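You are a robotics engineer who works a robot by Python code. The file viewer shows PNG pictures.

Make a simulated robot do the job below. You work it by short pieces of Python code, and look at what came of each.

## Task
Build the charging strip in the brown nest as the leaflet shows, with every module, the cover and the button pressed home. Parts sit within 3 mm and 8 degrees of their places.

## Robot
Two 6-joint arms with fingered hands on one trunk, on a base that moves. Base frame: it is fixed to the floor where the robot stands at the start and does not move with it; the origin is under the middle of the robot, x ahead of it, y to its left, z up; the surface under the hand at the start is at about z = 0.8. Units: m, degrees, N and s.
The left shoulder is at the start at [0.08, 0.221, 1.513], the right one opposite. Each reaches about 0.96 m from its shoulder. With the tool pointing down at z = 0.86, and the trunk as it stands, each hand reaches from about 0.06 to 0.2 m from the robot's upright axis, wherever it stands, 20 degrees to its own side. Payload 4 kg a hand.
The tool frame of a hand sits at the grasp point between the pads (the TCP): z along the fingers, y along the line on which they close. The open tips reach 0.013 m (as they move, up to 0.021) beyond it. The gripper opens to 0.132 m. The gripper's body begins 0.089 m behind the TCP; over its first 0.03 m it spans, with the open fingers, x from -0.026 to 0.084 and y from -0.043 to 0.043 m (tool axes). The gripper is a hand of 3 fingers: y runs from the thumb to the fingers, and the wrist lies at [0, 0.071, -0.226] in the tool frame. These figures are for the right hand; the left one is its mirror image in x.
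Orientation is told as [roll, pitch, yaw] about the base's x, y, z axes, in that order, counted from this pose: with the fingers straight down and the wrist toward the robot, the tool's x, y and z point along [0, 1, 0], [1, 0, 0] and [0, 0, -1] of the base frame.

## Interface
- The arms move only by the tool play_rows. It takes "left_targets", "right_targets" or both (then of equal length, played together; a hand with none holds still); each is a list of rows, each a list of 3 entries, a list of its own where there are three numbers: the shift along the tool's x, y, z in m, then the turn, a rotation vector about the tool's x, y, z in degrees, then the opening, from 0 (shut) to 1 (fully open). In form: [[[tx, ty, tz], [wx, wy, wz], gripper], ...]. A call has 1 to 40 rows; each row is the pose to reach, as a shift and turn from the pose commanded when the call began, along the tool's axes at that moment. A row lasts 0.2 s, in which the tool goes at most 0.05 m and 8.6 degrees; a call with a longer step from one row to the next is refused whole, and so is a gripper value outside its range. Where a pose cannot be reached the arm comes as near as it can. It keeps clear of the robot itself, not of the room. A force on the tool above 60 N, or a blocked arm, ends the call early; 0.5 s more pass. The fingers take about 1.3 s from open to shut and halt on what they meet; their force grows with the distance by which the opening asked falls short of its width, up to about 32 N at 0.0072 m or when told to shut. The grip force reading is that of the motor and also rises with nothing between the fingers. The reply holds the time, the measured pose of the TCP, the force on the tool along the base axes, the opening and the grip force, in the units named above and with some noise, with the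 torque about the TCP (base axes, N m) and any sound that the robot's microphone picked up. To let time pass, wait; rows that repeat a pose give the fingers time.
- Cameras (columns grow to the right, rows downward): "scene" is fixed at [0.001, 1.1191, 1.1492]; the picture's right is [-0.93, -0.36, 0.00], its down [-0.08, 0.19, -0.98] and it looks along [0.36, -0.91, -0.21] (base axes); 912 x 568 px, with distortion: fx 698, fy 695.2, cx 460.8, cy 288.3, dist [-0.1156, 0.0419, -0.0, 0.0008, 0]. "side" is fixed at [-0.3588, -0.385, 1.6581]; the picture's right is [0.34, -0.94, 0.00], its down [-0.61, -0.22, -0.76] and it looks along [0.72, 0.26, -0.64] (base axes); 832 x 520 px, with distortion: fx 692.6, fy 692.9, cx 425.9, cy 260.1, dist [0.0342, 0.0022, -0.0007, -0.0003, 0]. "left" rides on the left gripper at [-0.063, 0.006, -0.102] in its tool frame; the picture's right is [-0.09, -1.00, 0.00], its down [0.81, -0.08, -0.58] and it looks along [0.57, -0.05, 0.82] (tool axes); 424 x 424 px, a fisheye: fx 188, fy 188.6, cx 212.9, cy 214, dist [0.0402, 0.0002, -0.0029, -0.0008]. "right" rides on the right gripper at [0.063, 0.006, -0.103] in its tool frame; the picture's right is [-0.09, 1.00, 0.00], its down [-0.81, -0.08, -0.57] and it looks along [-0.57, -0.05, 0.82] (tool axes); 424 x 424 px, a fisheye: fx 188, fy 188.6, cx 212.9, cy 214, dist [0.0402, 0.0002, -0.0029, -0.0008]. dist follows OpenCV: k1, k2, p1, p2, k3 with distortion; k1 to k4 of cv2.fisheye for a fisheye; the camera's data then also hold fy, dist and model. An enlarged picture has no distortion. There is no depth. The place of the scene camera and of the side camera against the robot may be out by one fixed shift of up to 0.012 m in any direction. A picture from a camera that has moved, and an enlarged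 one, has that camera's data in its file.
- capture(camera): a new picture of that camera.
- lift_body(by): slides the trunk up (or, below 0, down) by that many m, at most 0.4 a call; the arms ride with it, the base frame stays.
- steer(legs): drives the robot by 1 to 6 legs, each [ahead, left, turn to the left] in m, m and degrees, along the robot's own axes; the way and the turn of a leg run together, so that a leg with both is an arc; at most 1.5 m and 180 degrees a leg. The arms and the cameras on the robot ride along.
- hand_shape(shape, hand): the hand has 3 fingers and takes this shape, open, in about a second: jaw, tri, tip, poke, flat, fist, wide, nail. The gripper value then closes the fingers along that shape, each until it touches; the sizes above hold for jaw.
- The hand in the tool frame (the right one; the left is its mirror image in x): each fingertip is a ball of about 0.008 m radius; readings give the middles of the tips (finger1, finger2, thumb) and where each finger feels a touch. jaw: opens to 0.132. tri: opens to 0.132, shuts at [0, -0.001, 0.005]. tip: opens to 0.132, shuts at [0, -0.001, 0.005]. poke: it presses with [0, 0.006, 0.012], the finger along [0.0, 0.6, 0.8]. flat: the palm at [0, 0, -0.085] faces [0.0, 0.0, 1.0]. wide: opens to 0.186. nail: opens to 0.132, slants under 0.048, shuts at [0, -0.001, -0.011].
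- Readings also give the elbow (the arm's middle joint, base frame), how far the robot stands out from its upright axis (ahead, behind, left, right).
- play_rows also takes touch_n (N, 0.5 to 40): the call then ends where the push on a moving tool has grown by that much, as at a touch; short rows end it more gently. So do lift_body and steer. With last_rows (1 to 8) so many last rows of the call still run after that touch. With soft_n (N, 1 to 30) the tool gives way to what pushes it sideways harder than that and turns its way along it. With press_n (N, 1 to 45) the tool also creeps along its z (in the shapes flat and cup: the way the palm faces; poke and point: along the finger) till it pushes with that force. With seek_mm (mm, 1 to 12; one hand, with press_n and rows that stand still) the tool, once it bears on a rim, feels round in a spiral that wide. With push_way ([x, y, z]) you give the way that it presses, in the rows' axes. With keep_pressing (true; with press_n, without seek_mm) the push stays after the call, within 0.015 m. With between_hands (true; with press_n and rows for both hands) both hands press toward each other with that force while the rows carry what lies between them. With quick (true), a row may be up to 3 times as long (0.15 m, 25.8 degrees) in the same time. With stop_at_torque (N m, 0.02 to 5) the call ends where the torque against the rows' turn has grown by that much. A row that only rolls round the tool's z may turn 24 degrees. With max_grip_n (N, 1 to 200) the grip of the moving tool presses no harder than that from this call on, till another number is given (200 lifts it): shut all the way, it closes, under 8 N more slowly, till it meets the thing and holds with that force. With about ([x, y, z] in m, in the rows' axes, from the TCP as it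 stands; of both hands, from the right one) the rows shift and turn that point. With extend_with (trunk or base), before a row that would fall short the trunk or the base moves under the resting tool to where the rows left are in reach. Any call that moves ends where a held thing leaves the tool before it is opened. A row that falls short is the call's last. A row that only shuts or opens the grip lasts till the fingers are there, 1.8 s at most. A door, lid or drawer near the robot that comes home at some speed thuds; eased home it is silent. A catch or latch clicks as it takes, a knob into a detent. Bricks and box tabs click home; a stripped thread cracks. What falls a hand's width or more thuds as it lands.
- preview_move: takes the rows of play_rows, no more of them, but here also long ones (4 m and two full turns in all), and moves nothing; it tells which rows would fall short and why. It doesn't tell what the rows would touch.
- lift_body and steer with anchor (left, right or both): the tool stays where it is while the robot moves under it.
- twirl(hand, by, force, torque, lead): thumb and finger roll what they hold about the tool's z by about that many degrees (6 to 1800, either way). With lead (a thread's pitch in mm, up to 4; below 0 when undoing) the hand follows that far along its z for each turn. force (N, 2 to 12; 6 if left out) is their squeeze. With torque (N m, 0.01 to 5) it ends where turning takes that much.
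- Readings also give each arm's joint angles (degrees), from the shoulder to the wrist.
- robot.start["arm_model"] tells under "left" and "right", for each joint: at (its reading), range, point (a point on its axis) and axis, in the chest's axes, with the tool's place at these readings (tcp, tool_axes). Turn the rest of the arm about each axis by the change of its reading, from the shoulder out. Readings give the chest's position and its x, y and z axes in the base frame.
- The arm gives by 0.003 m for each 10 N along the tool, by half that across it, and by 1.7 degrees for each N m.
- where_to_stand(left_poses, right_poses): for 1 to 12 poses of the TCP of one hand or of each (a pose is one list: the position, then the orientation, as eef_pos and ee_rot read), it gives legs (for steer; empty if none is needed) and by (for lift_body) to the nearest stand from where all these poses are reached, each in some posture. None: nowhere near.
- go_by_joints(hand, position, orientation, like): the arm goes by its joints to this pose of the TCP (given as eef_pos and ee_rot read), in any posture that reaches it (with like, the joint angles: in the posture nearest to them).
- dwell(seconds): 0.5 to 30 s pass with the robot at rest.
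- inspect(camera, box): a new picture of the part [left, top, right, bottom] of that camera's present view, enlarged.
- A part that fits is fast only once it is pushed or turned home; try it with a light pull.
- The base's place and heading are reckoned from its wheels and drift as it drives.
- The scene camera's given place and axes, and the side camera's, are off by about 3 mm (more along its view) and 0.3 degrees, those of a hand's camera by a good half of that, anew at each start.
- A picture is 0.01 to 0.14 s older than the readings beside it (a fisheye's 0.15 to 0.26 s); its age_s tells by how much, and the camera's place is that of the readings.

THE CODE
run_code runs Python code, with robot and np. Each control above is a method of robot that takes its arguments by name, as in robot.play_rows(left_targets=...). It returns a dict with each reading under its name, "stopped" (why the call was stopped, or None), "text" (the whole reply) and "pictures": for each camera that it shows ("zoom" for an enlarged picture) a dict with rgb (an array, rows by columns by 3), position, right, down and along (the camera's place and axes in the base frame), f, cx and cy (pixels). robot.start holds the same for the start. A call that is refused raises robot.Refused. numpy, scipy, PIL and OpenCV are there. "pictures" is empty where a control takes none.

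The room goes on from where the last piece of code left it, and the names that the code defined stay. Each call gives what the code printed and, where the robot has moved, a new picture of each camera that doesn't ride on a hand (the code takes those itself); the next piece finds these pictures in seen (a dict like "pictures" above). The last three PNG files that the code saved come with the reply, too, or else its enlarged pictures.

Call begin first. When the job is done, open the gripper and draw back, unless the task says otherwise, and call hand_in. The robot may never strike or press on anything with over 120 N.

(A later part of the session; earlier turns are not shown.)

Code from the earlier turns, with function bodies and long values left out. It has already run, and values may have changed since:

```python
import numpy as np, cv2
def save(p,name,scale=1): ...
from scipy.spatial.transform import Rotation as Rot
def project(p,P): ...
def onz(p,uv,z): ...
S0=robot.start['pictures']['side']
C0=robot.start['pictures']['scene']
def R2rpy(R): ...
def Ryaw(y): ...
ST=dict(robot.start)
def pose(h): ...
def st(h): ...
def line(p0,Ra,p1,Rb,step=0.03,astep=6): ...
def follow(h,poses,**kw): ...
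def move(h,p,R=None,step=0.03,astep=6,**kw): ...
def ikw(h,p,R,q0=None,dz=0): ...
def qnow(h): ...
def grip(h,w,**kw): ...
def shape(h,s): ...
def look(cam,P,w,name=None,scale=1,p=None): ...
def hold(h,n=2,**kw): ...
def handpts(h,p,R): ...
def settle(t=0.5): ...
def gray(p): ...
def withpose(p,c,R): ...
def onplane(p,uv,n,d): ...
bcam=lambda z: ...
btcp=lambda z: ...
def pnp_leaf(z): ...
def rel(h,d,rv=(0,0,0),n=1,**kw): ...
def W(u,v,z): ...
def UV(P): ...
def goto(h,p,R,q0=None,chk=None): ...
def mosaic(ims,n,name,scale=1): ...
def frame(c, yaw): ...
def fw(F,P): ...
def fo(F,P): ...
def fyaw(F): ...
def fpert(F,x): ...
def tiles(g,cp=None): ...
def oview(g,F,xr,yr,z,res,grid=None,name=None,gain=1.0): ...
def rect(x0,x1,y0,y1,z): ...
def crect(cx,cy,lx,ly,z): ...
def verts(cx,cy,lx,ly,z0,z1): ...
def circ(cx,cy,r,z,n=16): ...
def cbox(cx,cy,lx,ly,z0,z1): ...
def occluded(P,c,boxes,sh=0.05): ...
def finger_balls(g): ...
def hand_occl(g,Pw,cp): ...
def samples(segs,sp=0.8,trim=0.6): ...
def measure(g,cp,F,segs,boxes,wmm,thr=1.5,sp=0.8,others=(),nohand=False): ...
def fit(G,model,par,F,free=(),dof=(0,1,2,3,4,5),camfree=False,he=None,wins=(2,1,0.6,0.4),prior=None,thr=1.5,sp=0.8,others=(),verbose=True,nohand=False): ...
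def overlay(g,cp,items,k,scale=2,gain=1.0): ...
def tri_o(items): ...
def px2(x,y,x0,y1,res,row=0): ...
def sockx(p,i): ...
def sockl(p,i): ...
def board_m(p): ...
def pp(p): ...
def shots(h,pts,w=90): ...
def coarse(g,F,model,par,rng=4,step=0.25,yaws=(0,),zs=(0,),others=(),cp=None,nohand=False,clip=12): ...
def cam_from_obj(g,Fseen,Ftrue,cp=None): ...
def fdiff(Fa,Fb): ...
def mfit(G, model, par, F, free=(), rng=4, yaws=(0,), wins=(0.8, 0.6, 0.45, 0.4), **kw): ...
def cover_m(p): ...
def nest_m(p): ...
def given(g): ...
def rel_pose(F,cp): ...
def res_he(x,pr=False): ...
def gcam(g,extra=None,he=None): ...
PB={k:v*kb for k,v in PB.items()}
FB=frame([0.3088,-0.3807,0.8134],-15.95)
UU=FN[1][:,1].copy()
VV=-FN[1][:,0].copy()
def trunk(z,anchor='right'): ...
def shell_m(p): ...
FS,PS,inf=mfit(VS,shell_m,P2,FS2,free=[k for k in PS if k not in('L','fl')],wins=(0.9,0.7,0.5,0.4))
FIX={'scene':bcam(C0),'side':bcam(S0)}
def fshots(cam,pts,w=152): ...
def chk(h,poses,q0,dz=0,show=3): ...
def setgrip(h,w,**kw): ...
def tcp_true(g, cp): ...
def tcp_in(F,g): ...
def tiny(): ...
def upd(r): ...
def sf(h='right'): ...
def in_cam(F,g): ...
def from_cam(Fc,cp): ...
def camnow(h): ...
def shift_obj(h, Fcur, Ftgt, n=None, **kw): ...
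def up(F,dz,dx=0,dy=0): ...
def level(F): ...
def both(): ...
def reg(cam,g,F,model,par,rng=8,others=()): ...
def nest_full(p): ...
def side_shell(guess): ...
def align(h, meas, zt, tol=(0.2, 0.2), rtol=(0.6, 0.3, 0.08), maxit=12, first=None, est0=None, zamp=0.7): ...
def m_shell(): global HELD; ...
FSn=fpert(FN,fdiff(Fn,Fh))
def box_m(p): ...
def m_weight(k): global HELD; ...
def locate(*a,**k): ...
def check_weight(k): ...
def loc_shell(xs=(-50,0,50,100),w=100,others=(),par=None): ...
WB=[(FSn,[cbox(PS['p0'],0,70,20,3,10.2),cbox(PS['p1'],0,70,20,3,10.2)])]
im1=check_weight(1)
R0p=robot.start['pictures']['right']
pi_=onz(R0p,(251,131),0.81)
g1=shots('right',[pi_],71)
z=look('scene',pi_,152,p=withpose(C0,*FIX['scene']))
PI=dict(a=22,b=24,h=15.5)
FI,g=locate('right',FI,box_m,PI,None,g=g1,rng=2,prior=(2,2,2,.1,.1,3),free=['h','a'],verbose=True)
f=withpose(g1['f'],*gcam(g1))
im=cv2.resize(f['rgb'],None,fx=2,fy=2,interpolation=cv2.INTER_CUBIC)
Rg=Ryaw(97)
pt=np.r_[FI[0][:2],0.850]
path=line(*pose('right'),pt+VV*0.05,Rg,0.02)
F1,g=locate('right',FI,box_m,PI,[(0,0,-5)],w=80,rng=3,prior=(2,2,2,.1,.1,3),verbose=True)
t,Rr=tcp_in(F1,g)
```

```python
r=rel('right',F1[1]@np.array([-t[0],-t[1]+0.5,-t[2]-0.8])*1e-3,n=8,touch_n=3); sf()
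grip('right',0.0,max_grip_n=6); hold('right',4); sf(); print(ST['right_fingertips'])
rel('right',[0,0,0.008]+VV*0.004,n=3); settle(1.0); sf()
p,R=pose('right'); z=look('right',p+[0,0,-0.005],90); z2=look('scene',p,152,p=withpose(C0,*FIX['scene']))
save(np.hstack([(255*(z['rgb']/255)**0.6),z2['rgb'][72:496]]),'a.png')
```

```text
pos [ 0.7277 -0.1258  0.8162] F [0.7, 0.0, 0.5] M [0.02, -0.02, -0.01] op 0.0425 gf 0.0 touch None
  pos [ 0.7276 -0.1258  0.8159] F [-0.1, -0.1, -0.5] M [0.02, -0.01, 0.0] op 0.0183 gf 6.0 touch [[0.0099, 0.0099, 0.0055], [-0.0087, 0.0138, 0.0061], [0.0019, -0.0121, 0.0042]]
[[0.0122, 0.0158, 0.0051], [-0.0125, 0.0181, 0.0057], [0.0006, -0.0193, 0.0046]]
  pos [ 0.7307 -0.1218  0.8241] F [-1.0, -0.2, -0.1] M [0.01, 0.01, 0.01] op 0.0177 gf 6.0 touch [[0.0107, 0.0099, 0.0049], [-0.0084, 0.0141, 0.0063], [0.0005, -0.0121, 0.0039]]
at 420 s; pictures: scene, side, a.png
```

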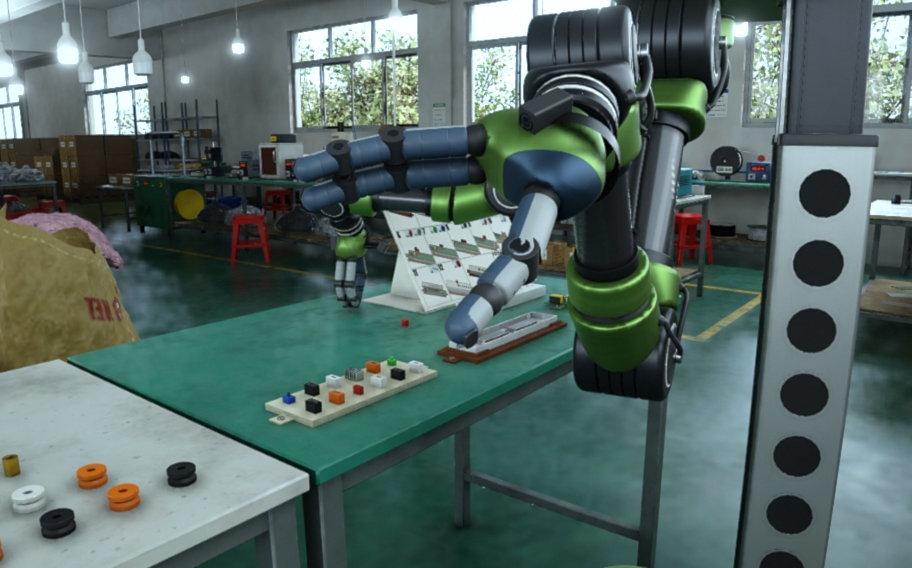

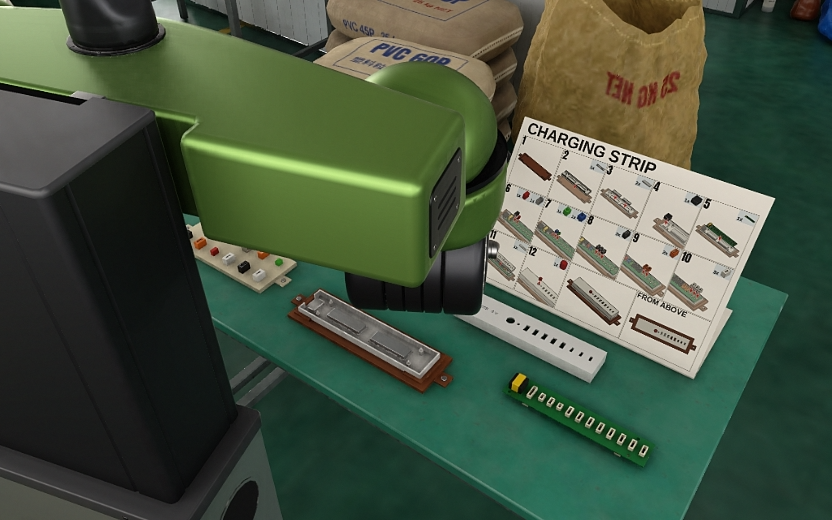

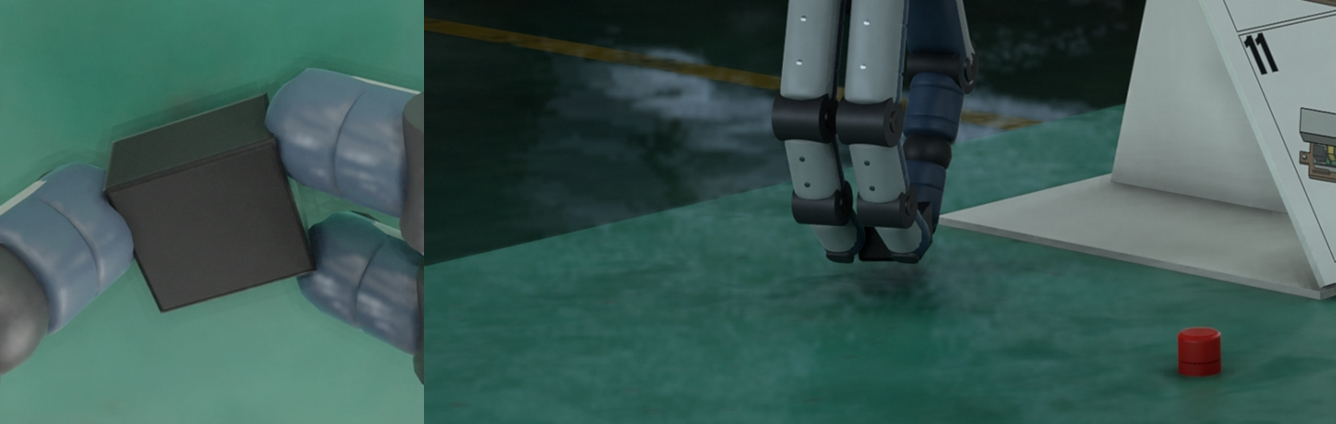

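```python
p,R=pose('right'); move('right',p+VV*0.06-UU*0.005,step=0.015,touch_n=4); move('right',[0.66,0.04,0.85],Ryaw(115),step=0.02); trunk(1.38)
move('right',[0.55,0.11,0.85],Ryaw(180),step=0.02); sf()
rel('right',[0,0,-0.026],n=4); rel('right',[0,0,-0.012],n=6,touch_n=1.5); sf(); setgrip('right',0.045); rel('right',[0,0,0.04],n=3); settle(0.5)
p,R=pose('right'); Fg=frame(np.r_[p[:2],0.8165],180+13)
F1,g=locate('right',Fg,box_m,PI,[(0,0,-5)],w=80,rng=5,yaws=(-4,-2,0,2,4),prior=(2,2,2,.1,.1,3),verbose=True); FI=F1; print(fyaw(FI))
z2=look('scene',FI[0],152,p=withpose(C0,*FIX['scene']))
save(np.hstack([overlay(g,None,[(F1,box_m,PI)],0,1,1.8),cv2.resize((255*(z2['rgb'][184:396,330:630]/255)**0.55).astype('uint8'),None,fx=2,fy=2,interpolation=cv2.INTER_CUBIC)]),'a.png')
```

```text
pos [0.5503 0.1102 0.8507] F [1.2, -0.2, 0.3] M [0.02, 0.01, 0.03] op 0.0178 gf 5.9 touch [[0.0102, 0.0099, 0.0046], [-0.0082, 0.0136, 0.0054], [0.0013, -0.0115, 0.0036]]
STOPPED: stopped in row 6 (right hand): the force on the tool changed by as much as was asked; the commanded pose now lies on the row's line, as far along as the tool go
  pos [0.5501 0.1091 0.8156] F [-0.7, -0.1, 1.3] M [0.05, 0.07, -0.04] op 0.0178 gf 5.9 touch [[0.0097, 0.0099, 0.0045], [-0.0077, 0.0139, 0.0066], [0.0008, -0.0113, 0.0043]]
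  loc n=213 med=0.054 inl=0.66 moved [-1.44  0.12 -0.13 -0.   -0.01  0.47] sd [0.23 0.07 0.48 0.1  0.1  0.25]
-166.52866581582035
at 437 s; pictures: scene, side, a.png
```

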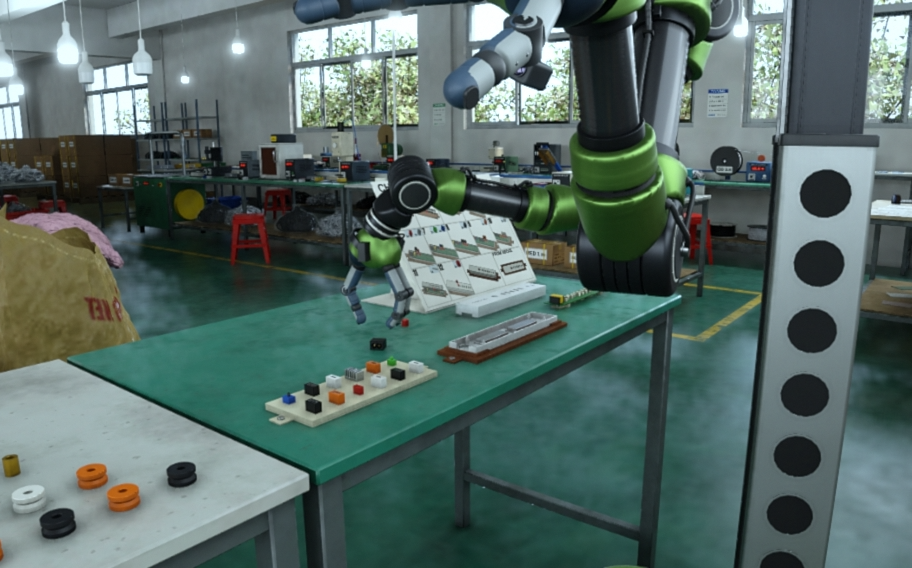

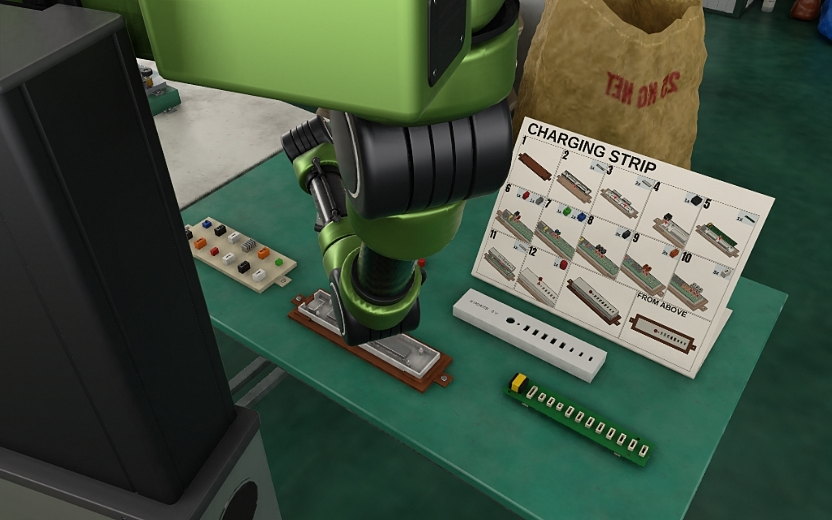

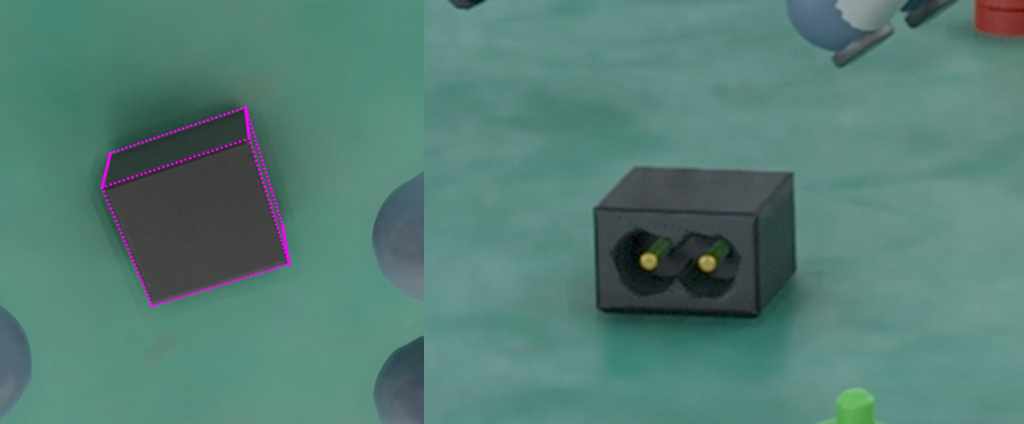

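```python
trunk(1.45); gA=g
FI=frame(FI[0],fyaw(FI)+180)   # X now points inward, socket face at -X
Rg=Ryaw(fyaw(FI)+90); print(fyaw(FI)+90)
setgrip('right',0.036); goto('right',FI[0]+[0,0,0.03],Rg)
F1,g=locate('right',FI,box_m,PI,[(0,0,-5)],w=80,rng=3,prior=(2,2,2,.1,.1,3),verbose=True)
Fm,PI2,inf=mfit([gA,g],box_m,PI,F1,free=['a','h'],rng=2); pp(PI2)
t,Rr=tcp_in(F1,g); print(t)
rel('right',F1[1]@np.array([-t[0]+1.0,-t[1],-t[2]+1.5])*1e-3,n=5,touch_n=3); settle(0.5)
F1,g=locate('right',F1,box_m,PI,[(0,0,-5)],w=80,rng=3,prior=(2,2,2,.1,.1,3)); print(tcp_in(F1,g)[0])
grip('right',0.0,max_grip_n=5); hold('right',4); sf(); rel('right',[0,0,0.01],n=3); settle(1); sf()
F1,g=locate('right',up(F1,10),box_m,PI,[(0,0,-5)],w=80,rng=3,yaws=(-4,-2,0,2,4),prior=(2,2,1,3,3,3),verbose=True); print(tcp_in(F1,g)[0]); HELD=in_cam(F1,g)
save(overlay(g,None,[(F1,box_m,PI)],0,1.3,1.8),'a.png')
INL=up(FSn,3.3,PS['ux']-11.3)
for dz in (0.07,0.1,0.135): print(dz,[ikw('right',INL[0]+[0,0,z],Ryaw(74),qnow('right'),dz) for z in (0.017,0.045)])
```

```text
103.47133418417965
Traceback (most recent call last):
  File "code65", line 5, in <module>
    setgrip('right',0.036); goto('right',FI[0]+[0,0,0.03],Rg)
                            ~~~~^^^^^^^^^^^^^^^^^^^^^^^^^^^^^
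  File "code19", line 8, in goto
    if zmin<min(handpts(h,*pose(h))[:,2].min(),handpts(h,np.array(p),R)[:,2].min())-0.02: raise Exception('dips %.3f'%zmin)
                                                                                          ^^^^^^^^^^^^^^^^^^^^^^^^^^^^^^^^^
Exception: dips 0.811
at 440 s; pictures: scene, side
```

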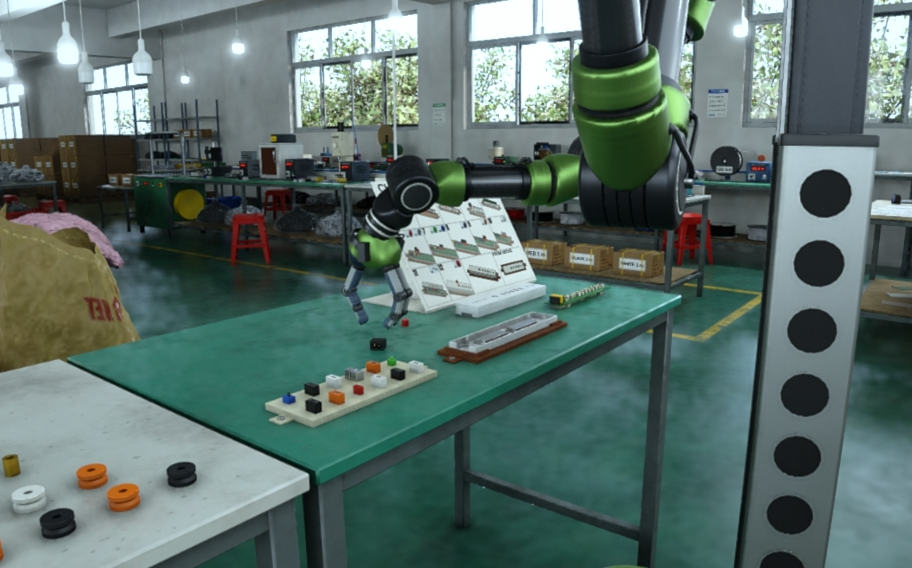

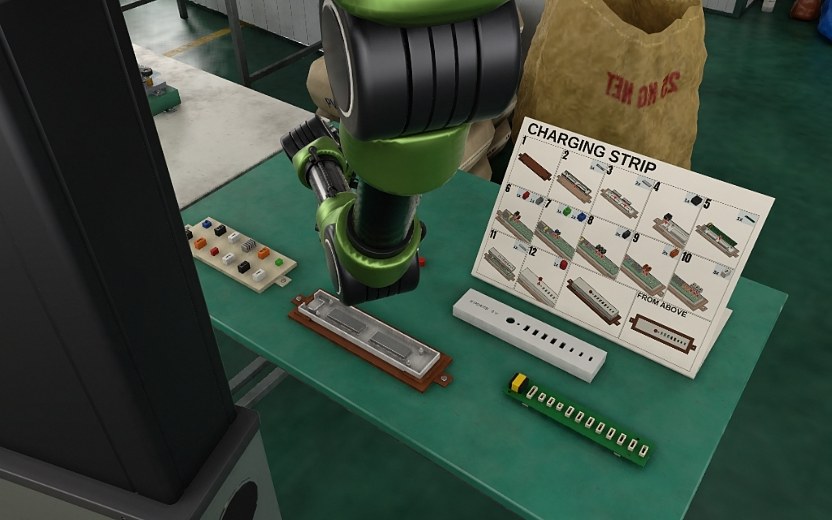

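```python
def cmove(h,p,R=None,step=0.03,**kw):
    p0,Ra=pose(h); path=line(p0,Ra,np.array(p,float),Ra if R is None else R,step); q=qnow(h)
    for a,b in path:
        q,e=ikw(h,a,b,q)
        if e>1e-3 or q[3]<14 or abs(q[5])>113.5: raise Exception('path fails at %s %s e=%.4f q=%s'%(a,R2rpy(b),e,q))
    return follow(h,path,**kw)
cmove('right',FI[0]+[0,0,0.03],Rg); st('right')
F1,g=locate('right',FI,box_m,PI,[(0,0,-5)],w=80,rng=3,prior=(2,2,2,.1,.1,3),verbose=True)
Fm,PI2,inf=mfit([gA,g],box_m,PI,F1,free=['a','h'],rng=2); pp(PI2)
t,Rr=tcp_in(F1,g); print(t)
rel('right',F1[1]@np.array([-t[0]+1.0,-t[1],-t[2]+1.5])*1e-3,n=5,touch_n=3); settle(0.5)
F1,g=locate('right',F1,box_m,PI,[(0,0,-5)],w=80,rng=3,prior=(2,2,2,.1,.1,3)); print(tcp_in(F1,g)[0])
grip('right',0.0,max_grip_n=5); hold('right',4); sf(); rel('right',[0,0,0.01],n=3); settle(1); sf()
F1,g=locate('right',up(F1,10),box_m,PI,[(0,0,-5)],w=80,rng=3,yaws=(-4,-2,0,2,4),prior=(2,2,1,3,3,3),verbose=True); print(tcp_in(F1,g)[0]); HELD=in_cam(F1,g)
save(overlay(g,None,[(F1,box_m,PI)],0,1.3,1.8),'a.png')
INL=up(FSn,3.3,PS['ux']-11.3)
for dz in (0.04,0.07,0.1): print(dz,[ikw('right',INL[0]+[0,0,z],Ryaw(74),qnow('right'),dz) for z in (0.017,0.045)])
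```

```text
right [0.5483 0.1074 0.8496] [-0.2, 0.0, 103.5] F [0.9, 0.2, 0.8] M [0.02, 0.01, -0.01] op 0.0353 gf 0.0 q [-41.3, 41.2, 0.0, 35.2, -34.9, -96.2, -59.7] ch [0.0031, 0.0039, 1.4495]
  loc n=171 med=0.030 inl=0.85 moved [-1.37 -0.41  0.68  0.02  0.    0.17] sd [0.05 0.18 0.35 0.1  0.1  0.25]
[[1.75 0.  ]
 [0.25 0.  ]
 [0.   0.  ]]
fit n=373 med=0.026 inl=0.94 d [-0.06 -0.06  0.05 -0.18  0.56  0.09] sd [0.46 0.46 0.6  0.39 0.46 0.2 ]
scale 1.0209 +- 0.0111 res [0.9 0.9] F [0.5489 0.1089 0.8171] 13.73 [ 0.0051 -0.0087  0.9999]
{'a': 21.95, 'b': 24.0, 'h': 14.56}
[ 1.6624 -0.7841 31.5343]
  >> right hand out of reach, approached as far as the arm can: row 5 (row 5: the arm is stretched; short by 0.006 m and 0.0 degrees)
[0.7128 0.3536 6.2609]
  pos [0.5498 0.1091 0.8234] F [-0.4, 0.1, 0.8] M [0.0, 0.04, -0.03] op 0.0174 gf 5.1 touch [[0.0111, 0.0124, 0.0065], [-0.0122, 0.0116, 0.0068], [0.0, -0.0097, 0.0073]]
  pos [0.5503 0.1076 0.8336] F [0.9, -0.1, 0.8] M [-0.03, -0.02, -0.01] op 0.0174 gf 5.1 touch [[0.0115, 0.0108, 0.0071], [-0.0123, 0.0123, 0.0068], [0.0003, -0.0097, 0.0067]]
  loc n=101 med=0.022 inl=0.90 moved [ 0.58  0.71 -0.8   0.3  -1.19  0.51] sd [0.12 0.18 0.33 0.42 0.78 0.56]
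[ 0.9409 -0.5932  7.6068]
0.04 [(array([ -48.733 ,   22.3184,    0.    ,   56.5796,  -17.5699, -115.    ,  -27.5538]), np.float64(0.00031610047605476775)), (array([ -48.3064,   22.7531,    0.    ,   57.7246,  -18.0909, -115.    ,  -28.9786]), np.float64(0.023445362876098514))]
0.07 [(array([ -48.742 ,   24.8084,    0.    ,   47.3557,  -16.7672, -108.5852,  -25.3992]), np.float64(6.500445263758082e-11)), (array([ -48.7388,   22.4182,    0.    ,   56.1189,  -17.5155, -114.6749,  -27.422 ]), np.float64(4.513597790098059e-11))]
0.1 [(array([ -48.7455,   29.3698,    0.    ,   34.0112,  -16.1257, -100.161 ,  -22.8316]), np.float64(2.574244151114719e-10)), (array([ -48.7423,   25.0282,    0.    ,   46.6351,  -16.7192, -108.1057,  -25.247 ]), np.float64(1.9129683077877942e-13))]
at 452 s; pictures: scene, side, a.png
```

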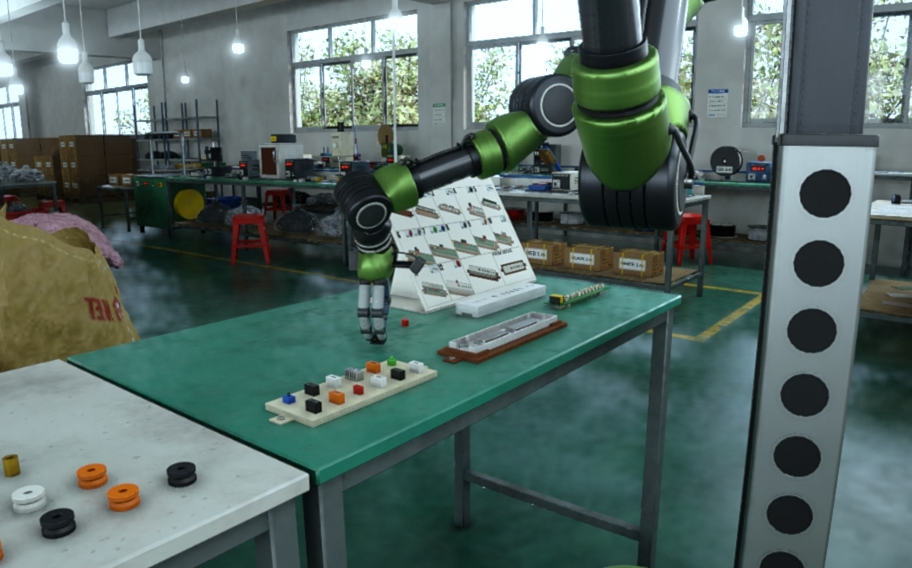

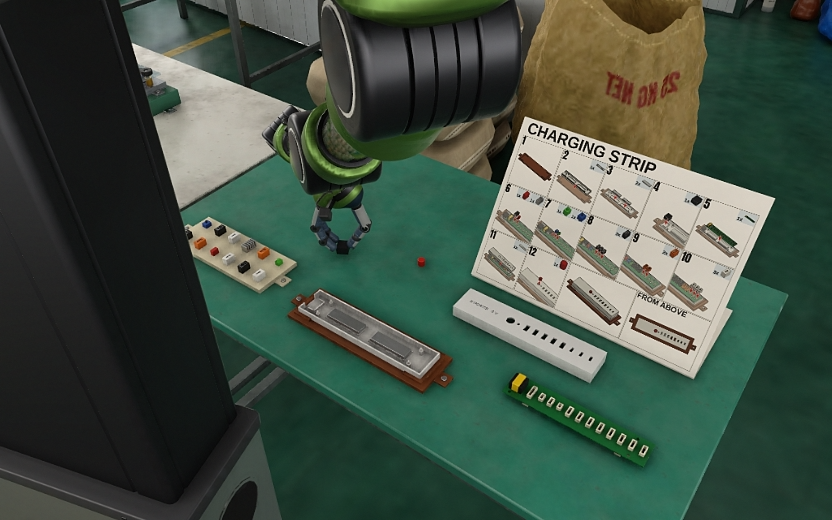

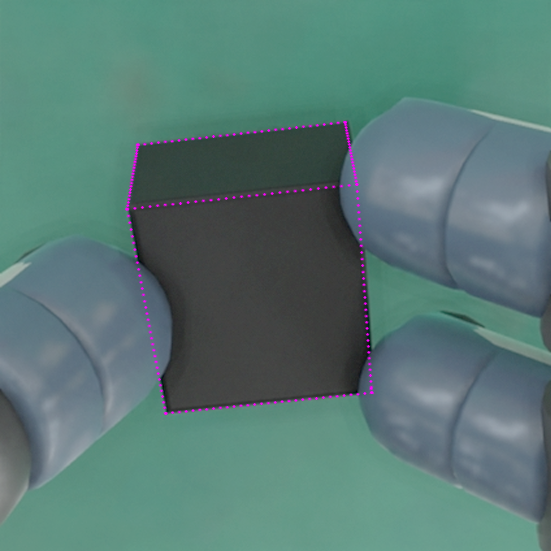

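```python
_rel=rel
def rel(h,d,rv=(0,0,0),n=1,**kw):
    p,R=pose(h); q,e=ikw(h,p+np.array(d,float),Rot.from_rotvec(rv,degrees=True).as_matrix()@R,qnow(h))
    if e>5e-4 or q[3]<22 or abs(q[5])>114: raise Exception('rel out of reach e=%.4f q=%s'%(e,q))
    return _rel(h,d,rv,n,**kw)
trunk(1.42); rel('right',[0,0,-0.012],n=6,touch_n=1.5); sf(); setgrip('right',0.034)
PI.update(h=14.8)
F1,g=locate('right',FI,box_m,PI,[(0,0,-5)],w=80,rng=3,yaws=(-2,0,2),prior=(2,2,2,.1,.1,3),verbose=True); t,Rr=tcp_in(F1,g); print(t)
rel('right',F1[1]@np.array([-t[0]+1.0,-t[1],-t[2]+1.8])*1e-3,n=3); settle(0.5)
F1,g=locate('right',F1,box_m,PI,[(0,0,-5)],w=80,rng=3,prior=(2,2,2,.1,.1,3)); print(tcp_in(F1,g)[0])
grip('right',0.0,max_grip_n=5); hold('right',4); sf(); rel('right',[0,0,0.012],n=3); settle(1); sf()
F1,g=locate('right',up(F1,12),box_m,PI,[(0,0,-5)],w=80,rng=3,yaws=(-4,-2,0,2,4),prior=(2,2,1,3,3,3),verbose=True); print(tcp_in(F1,g)[0]); HELD=in_cam(F1,g)
rel('right',[0,0,0.018],n=2); cmove('right',[0.50,0.10,0.85],Ryaw(115),step=0.02); trunk(1.50); cmove('right',[0.45,0.095,0.85],Ryaw(105),step=0.02); trunk(1.545); cmove('right',INL[0]+[0,0,0.04],Ryaw(74),step=0.02); st('right')
def m_inlet():
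    global HELD
    settle(0.5); Fh=from_cam(HELD,camnow('right'))
    g=shots('right',[fw(Fh,(0,0,-5))],75); g2=shots('right',[fw(FSn,p) for p in ((-115,-22,10),(-75,0,10),(-20,0,10),(40,0,10))],110); g['z']+=g2['z']
    Fh,_=locate('right',Fh,box_m,PI,None,g=g,rng=1.5,prior=(2,2,2,3,3,3)); HELD=in_cam(Fh,g)
    Fs,_=locate('right',FSn,shell_m,PS,None,g=g,rng=3,others=[(Fh,box_m(PI)[1])]+WB,prior=(2,2,2,.2,.2,.5))
    m_inlet.g=g; m_inlet.Fs=Fs; m_inlet.Fh=Fh
    return up(Fh,-PI['h']),up(Fs,3.3,PS['ux']-11.35)
Fh,Ft=m_inlet(); print(fdiff(Ft,Fh).round(2)); g=m_inlet.g
mosaic([overlay(g,None,[(m_inlet.Fh,box_m,PI),(m_inlet.Fs,shell_m,PS)],k,1.0,1.5) for k in (0,1,2)],3,'a.png')
```

```text
pos [0.5486 0.1084 0.8219] F [0.5, -0.1, 1.0] M [0.03, 0.01, -0.01] op 0.0174 gf 4.8 touch [[0.0113, 0.0109, 0.0071], [-0.0122, 0.0116, 0.0072], [0.0001, -0.0113, 0.0069]]
  loc n=171 med=0.026 inl=1.00 moved [-1.21 -0.72 -0.68  0.01 -0.    0.76] sd [0.04 0.12 0.22 0.1  0.1  0.19]
[0.8966 0.1666 5.7387]
[ 1.3606 -0.4215  1.4747]
  pos [0.5485 0.1087 0.819 ] F [0.5, 0.4, 0.9] M [0.02, -0.01, -0.02] op 0.0188 gf 5.0 touch [[0.0107, 0.0108, 0.0047], [-0.011, 0.0105, 0.005], [0.0008, -0.0111, 0.0037]]
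  pos [0.5499 0.1086 0.8297] F [0.8, 0.7, 0.3] M [0.02, -0.02, 0.0] op 0.0188 gf 5.1 touch [[0.0111, 0.0111, 0.0047], [-0.0109, 0.0115, 0.004], [-0.0002, -0.0108, 0.0045]]
  loc n=124 med=0.020 inl=0.98 moved [ 0.17 -0.48 -0.9  -0.69 -1.01 -1.66] sd [0.05 0.14 0.24 0.35 0.61 0.36]
[ 0.7297 -0.3683  1.0052]
right [0.3908 0.093  0.8519] [-0.3, -0.2, 73.7] F [-0.3, -0.2, -0.1] M [0.0, 0.0, -0.01] op 0.0181 gf 5.2 q [-49.1, 23.8, 0.0, 48.8, -16.5, -108.7, -24.8] ch [0.0012, 0.0035, 1.5446]
[ 1.   -1.49 24.27 -0.13 -1.17 -1.59]
at 473 s; pictures: scene, side, a.png
```

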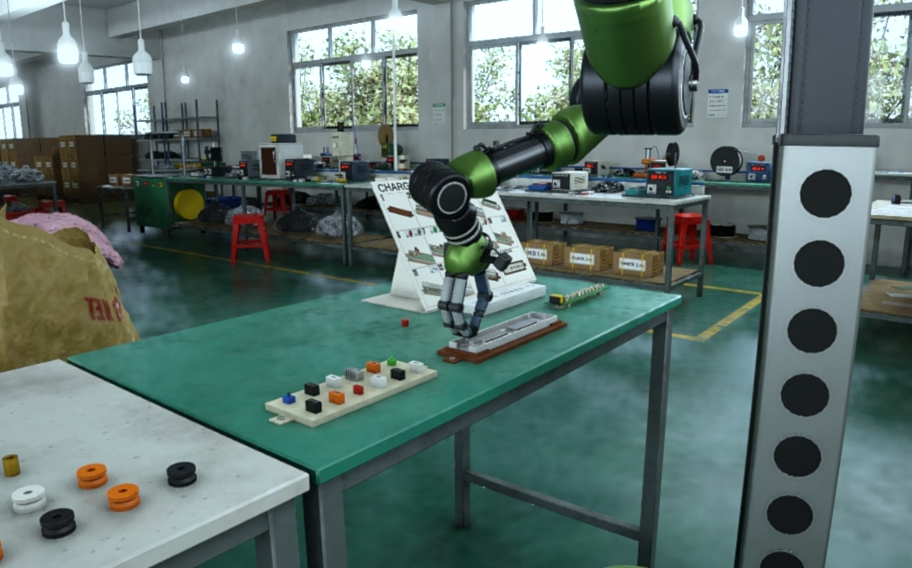

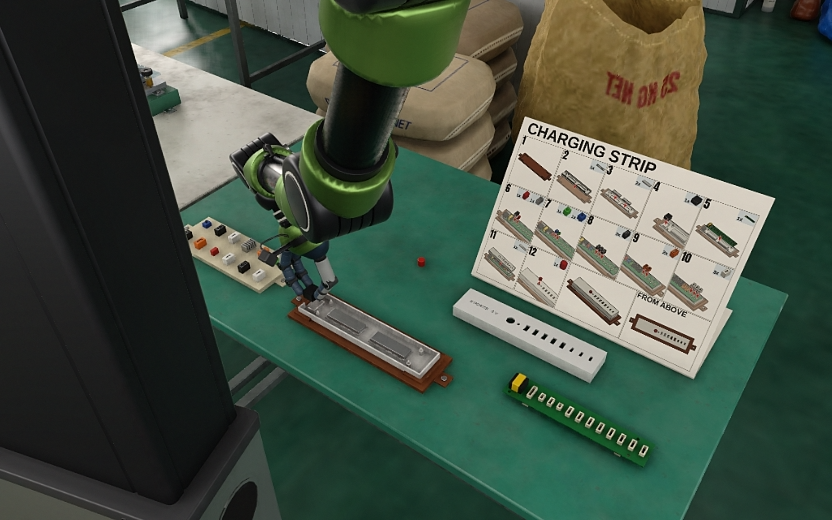

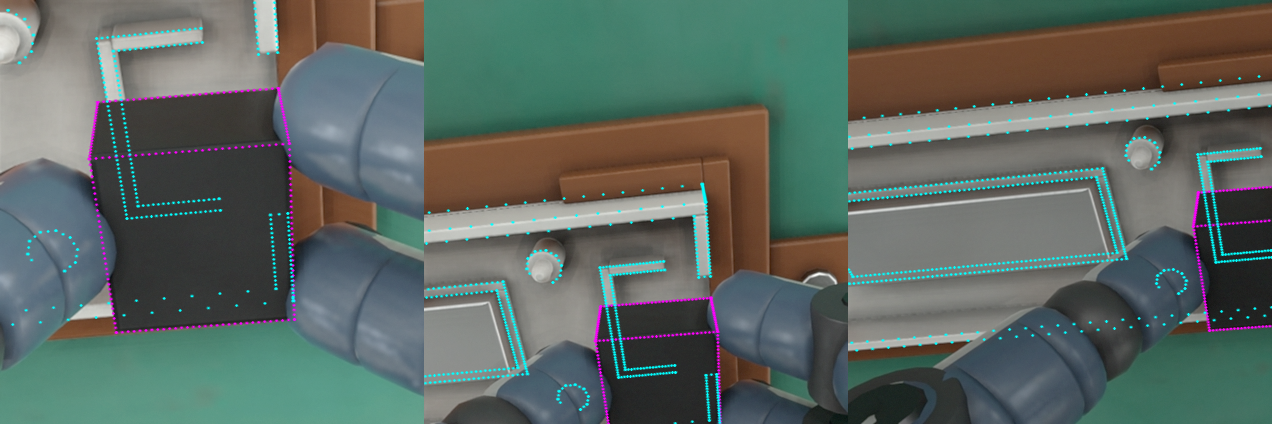

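```python
shift_obj('right',Fh,up(Ft,13))
Fh,Ft,ok=align('right',m_inlet,12.8,tol=(0.3,0.2),rtol=(1.2,1.2,0.5),maxit=12); sf()
r=hold('right',8,press_n=2); sf(); Fh,Ft=m_inlet(); print(fdiff(Ft,Fh).round(2)); g=m_inlet.g
z2=look('scene',Ft[0],152,p=withpose(C0,*FIX['scene']))
save(np.hstack([overlay(g,None,[(m_inlet.Fh,box_m,PI)],0,1,1.5),cv2.resize((255*(z2['rgb'][150:362,290:690]/255)**0.7).astype('uint8'),None,fx=2,fy=2,interpolation=cv2.INTER_CUBIC)]),'a.png')
```

```text
align 0 [-0.14  0.16 12.69 -0.17 -0.27  0.38]
  pos [0.3935 0.0932 0.8406] F [-0.8, -0.9, -0.4] M [0.0, 0.0, 0.0] op 0.0179 gf 5.3 touch [[0.0114, 0.0118, 0.0045], [-0.0113, 0.0107, 0.0044], [-0.0007, -0.0107, 0.0043]]
  pos [0.3933 0.0937 0.8362] F [0.4, 0.3, -0.6] M [0.0, -0.01, 0.01] op 0.0179 gf 4.7 touch [[0.0109, 0.0101, 0.0051], [-0.0114, 0.0113, 0.0054], [0.0003, -0.0111, 0.0039]]
[-0.77  0.81  7.26 -0.23 -0.42  0.41]
at 476 s; pictures: scene, side, a.png
```

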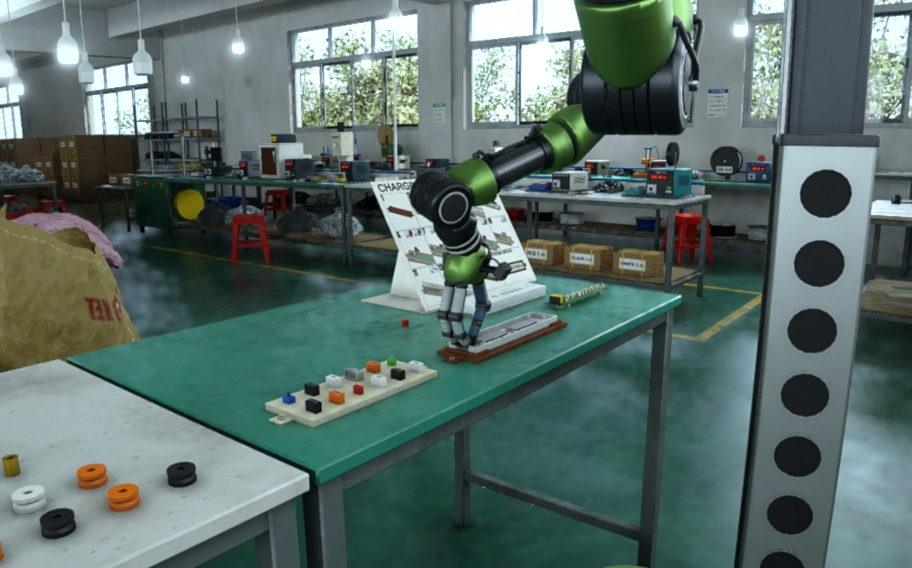

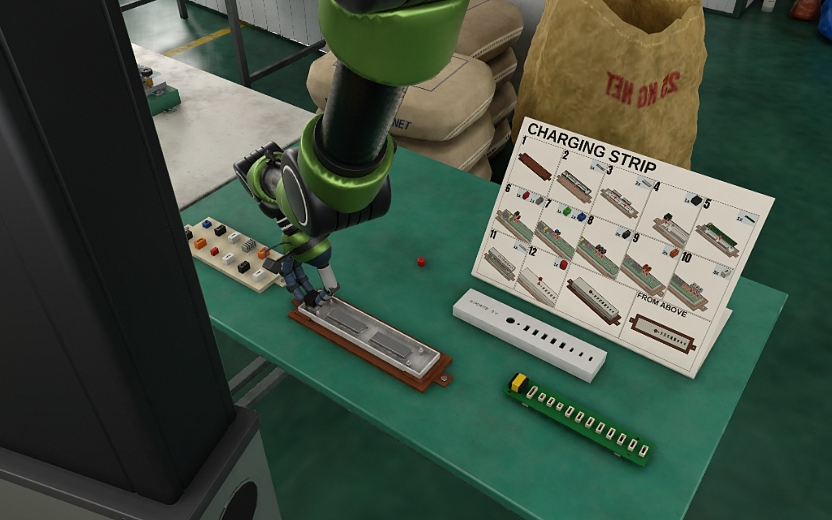

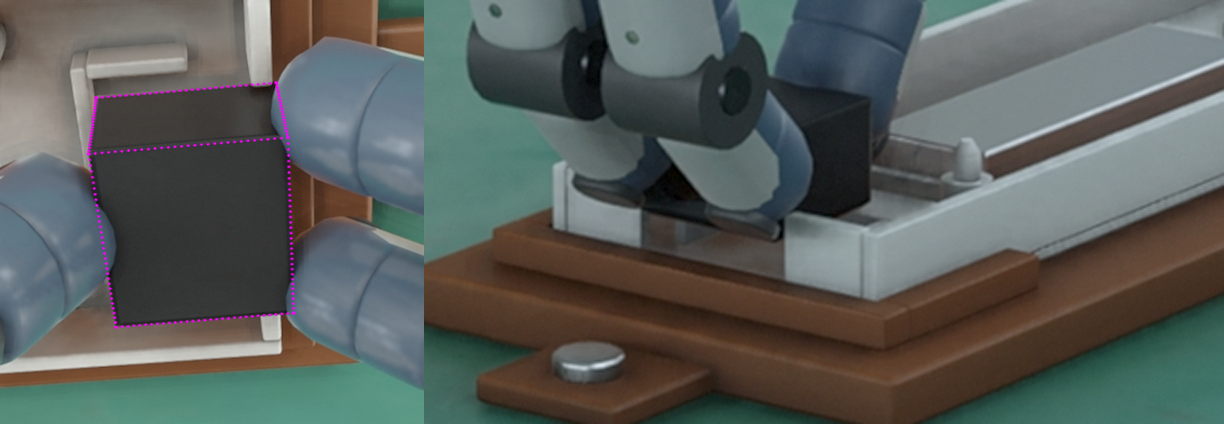

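```python
rel('right',Ft[1]@np.array([0.4,-0.3,-1.5])*1e-3); Fh,Ft=m_inlet(); print(fdiff(Ft,Fh).round(2)); sf()
r=hold('right',10,press_n=2.5); sf(); Fh,Ft=m_inlet(); print(fdiff(Ft,Fh).round(2)); g=m_inlet.g
z2=look('scene',Ft[0],152,p=withpose(C0,*FIX['scene']))
save(np.hstack([overlay(g,None,[(m_inlet.Fh,box_m,PI)],0,1,1.5),cv2.resize((255*(z2['rgb'][150:362,290:690]/255)**0.7).astype('uint8'),None,fx=2,fy=2,interpolation=cv2.INTER_CUBIC)]),'a.png')
```

```text
[0.14 0.5  5.99 0.65 0.31 0.72]
  pos [0.3934 0.0929 0.8332] F [-0.1, -0.6, -0.8] M [-0.02, 0.02, -0.05] op 0.0181 gf 5.3 touch [[0.0115, 0.0112, 0.005], [-0.0113, 0.0112, 0.0053], [0.0004, -0.0112, 0.0044]]
  >> heard: snap
  pos [0.3926 0.0932 0.8284] F [-1.3, -0.4, 2.0] M [0.01, -0.03, -0.01] op 0.0184 gf 4.9 touch [[0.0108, 0.0116, 0.0047], [-0.011, 0.0108, 0.0053], [-0.0002, -0.0111, 0.0035]]
[-0.07  0.08  0.56  0.16  0.27  0.06]
at 480 s; pictures: scene, side, a.png
```

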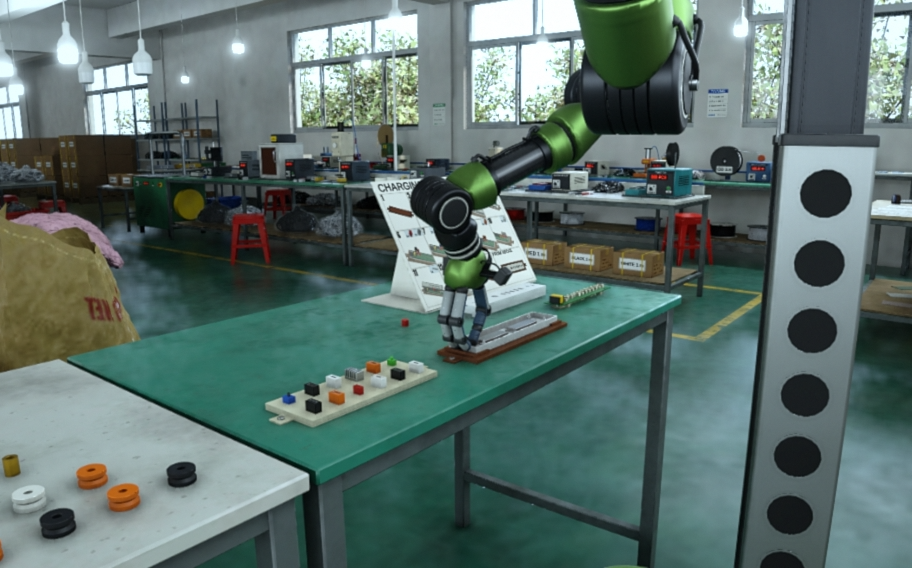

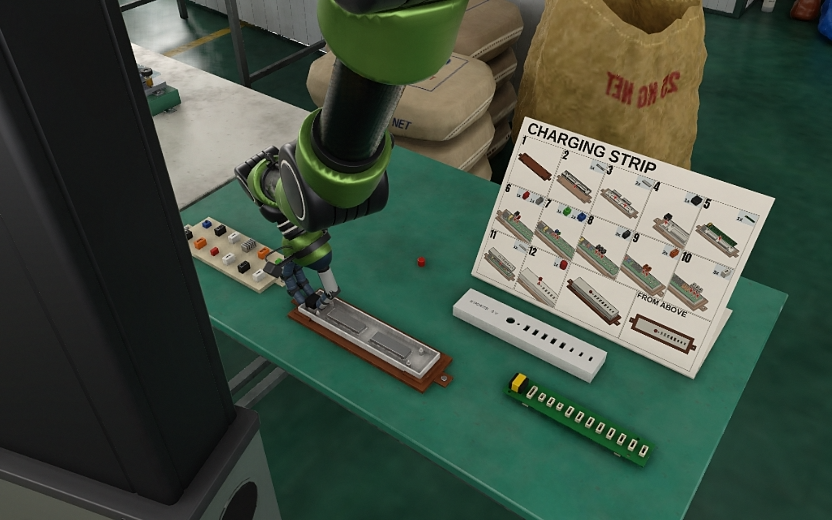

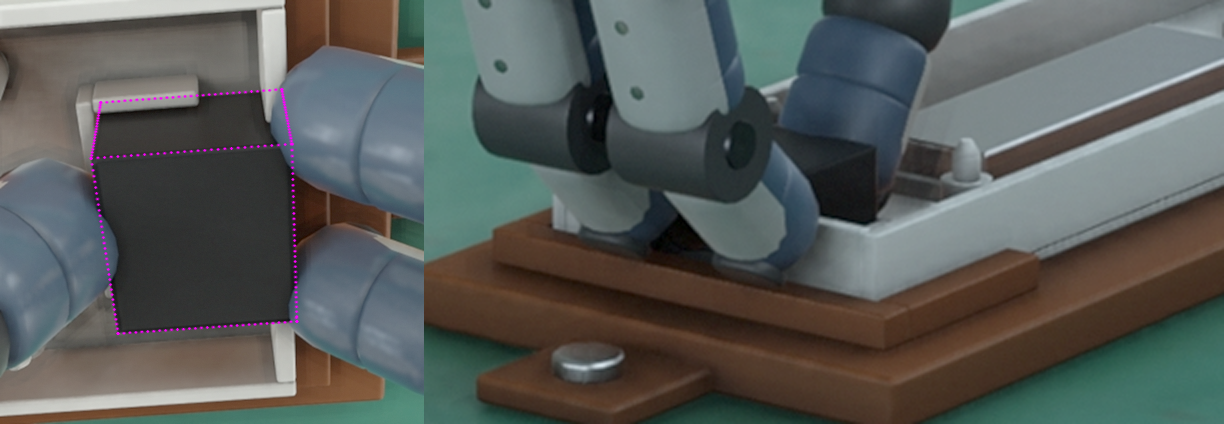

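```python
setgrip('right',0.030); sf(); rel('right',[0,0,0.025],n=3); 
trunk(1.587); FBg=frame(FB[0],fyaw(FB))
cmove('right',[0.40,0.0,0.858],Ryaw(20)); cmove('right',[0.40,-0.08,0.858],Ryaw(-16))
z2=look('scene',fw(FSn,[-100,0,10]),152,p=withpose(C0,*FIX['scene'])); z3=look('side',fw(FSn,[-100,0,10]),139,p=withpose(S0,*FIX['side']))
save(np.hstack([cv2.resize((255*(z2['rgb'][180:392,290:620]/255)**0.7).astype('uint8'),None,fx=2,fy=2,interpolation=cv2.INTER_CUBIC),cv2.resize(z3['rgb'][150:362,250:590],None,fx=2,fy=2,interpolation=cv2.INTER_CUBIC)]),'a.png')
q=qnow('right')
for p in ([0.40,-0.15,0.85],[0.38,-0.2,0.85],[0.36,-0.25,0.85],[0.34,-0.3,0.85],fw(FB,[-30,0,36]),fw(FB,[-30,0,28]),fw(FB,[-30,0,-2])):
    q,e=ikw('right',p,Ryaw(-16),q); print(np.round(p,3),q.round(0),round(e,4))
```

```text
pos [0.3933 0.0928 0.8272] F [-0.9, -0.4, -0.5] M [0.01, -0.01, 0.01] op 0.0289 gf 0.0 touch None
[ 0.4  -0.15  0.85] [  -8.    6.    0.   66.   16. -109.   24.] 0.0
[ 0.38 -0.2   0.85] [  -0.    2.    0.   70.   11. -111.   17.] 0.0
[ 0.36 -0.25  0.85] [   8.   -0.    0.   74.    6. -113.    8.] 0.0
[ 0.34 -0.3   0.85] [  17.   -2.    0.   75.   -0. -113.   -1.] 0.0
[ 0.317 -0.352  0.849] [  26.   -2.    0.   75.   -7. -113.  -10.] 0.0
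[ 0.317 -0.352  0.841] [  26.   -2.    0.   73.   -7. -111.  -10.] 0.0
[ 0.317 -0.352  0.811] [  26.    1.    0.   65.   -7. -105.  -10.] 0.0
at 489 s; pictures: scene, side, a.png
```

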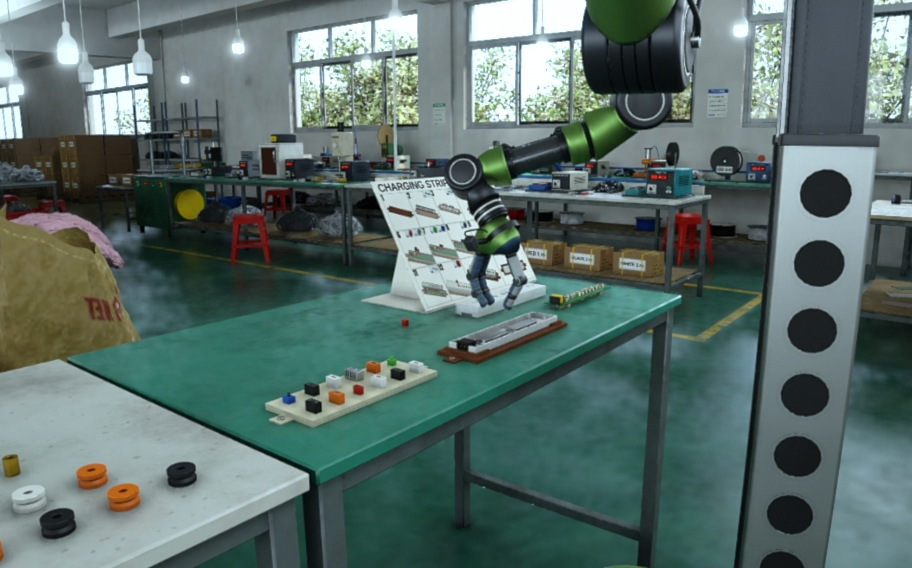

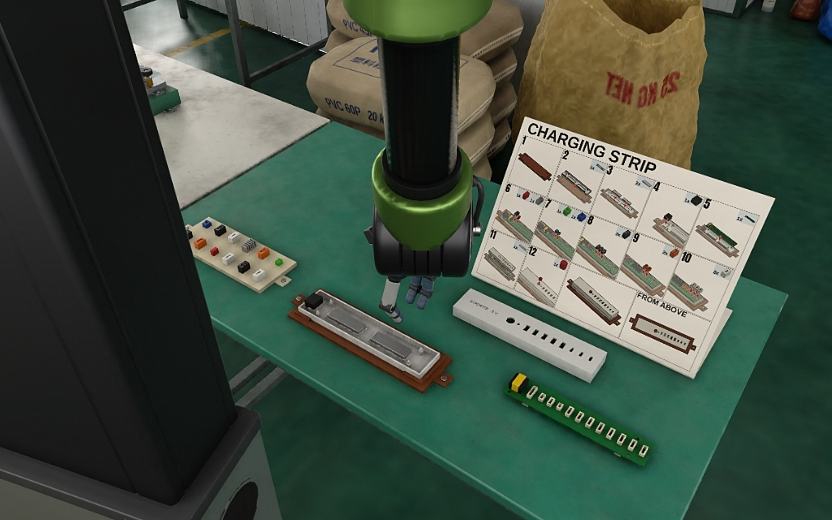

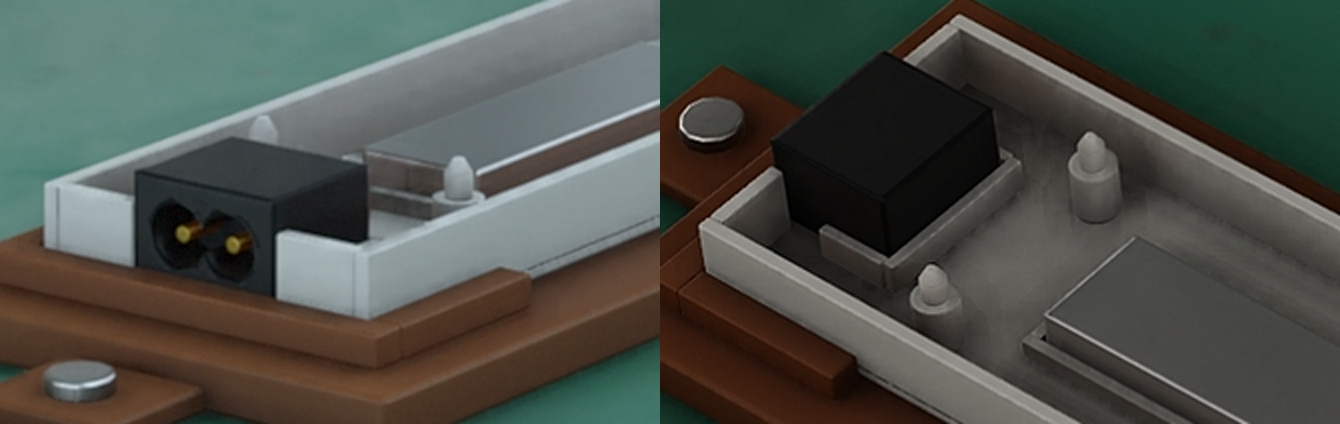

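```python
shape('right','nail'); setgrip('right',0.051); print(ST['right_fingertips'],ST['right_opening'])
cmove('right',[0.39,-0.2,0.846],step=0.025); cmove('right',fw(FB,[-30,0,27]),Ryaw(fyaw(FB)),step=0.025); st('right')
BP=[(x,0,3) for x in (-85,-45,0,60)]
F1,g=locate('right',FB,board_m,PB,BP,w=100,rng=4,prior=(2,2,2,.3,.3,1),verbose=True); t,Rr=tcp_in(F1,g); print(t,Rr[:,1]); FB=F1
z2=look('side',FB[0],139,p=withpose(S0,*FIX['side']))
save(np.hstack([g['f']['rgb'],z2['rgb'][48:472]]),'a.png')
```

```text
[[0.0118, 0.0328, -0.009], [-0.0123, 0.0331, -0.008], [-0.0004, -0.0351, -0.0102]] 0.0513
right [ 0.318  -0.3514  0.8421] [0.1, 0.0, -16.0] F [0.0, 1.1, -0.2] M [0.01, 0.0, -0.01] op 0.0513 gf 0.0 q [26.4, -1.8, 0.0, 73.8, -6.9, -111.4, -10.5] ch [0.0019, 0.0013, 1.5873]
  loc n=1421 med=0.048 inl=0.93 moved [ 0.24  1.82 -0.28  0.06 -0.   -0.1 ] sd [0.05 0.03 0.08 0.2  0.05 0.03]
[-31.3126  -1.6534  29.2484] [-0.0002  1.      0.0002]
at 497 s; pictures: scene, side, a.png
```

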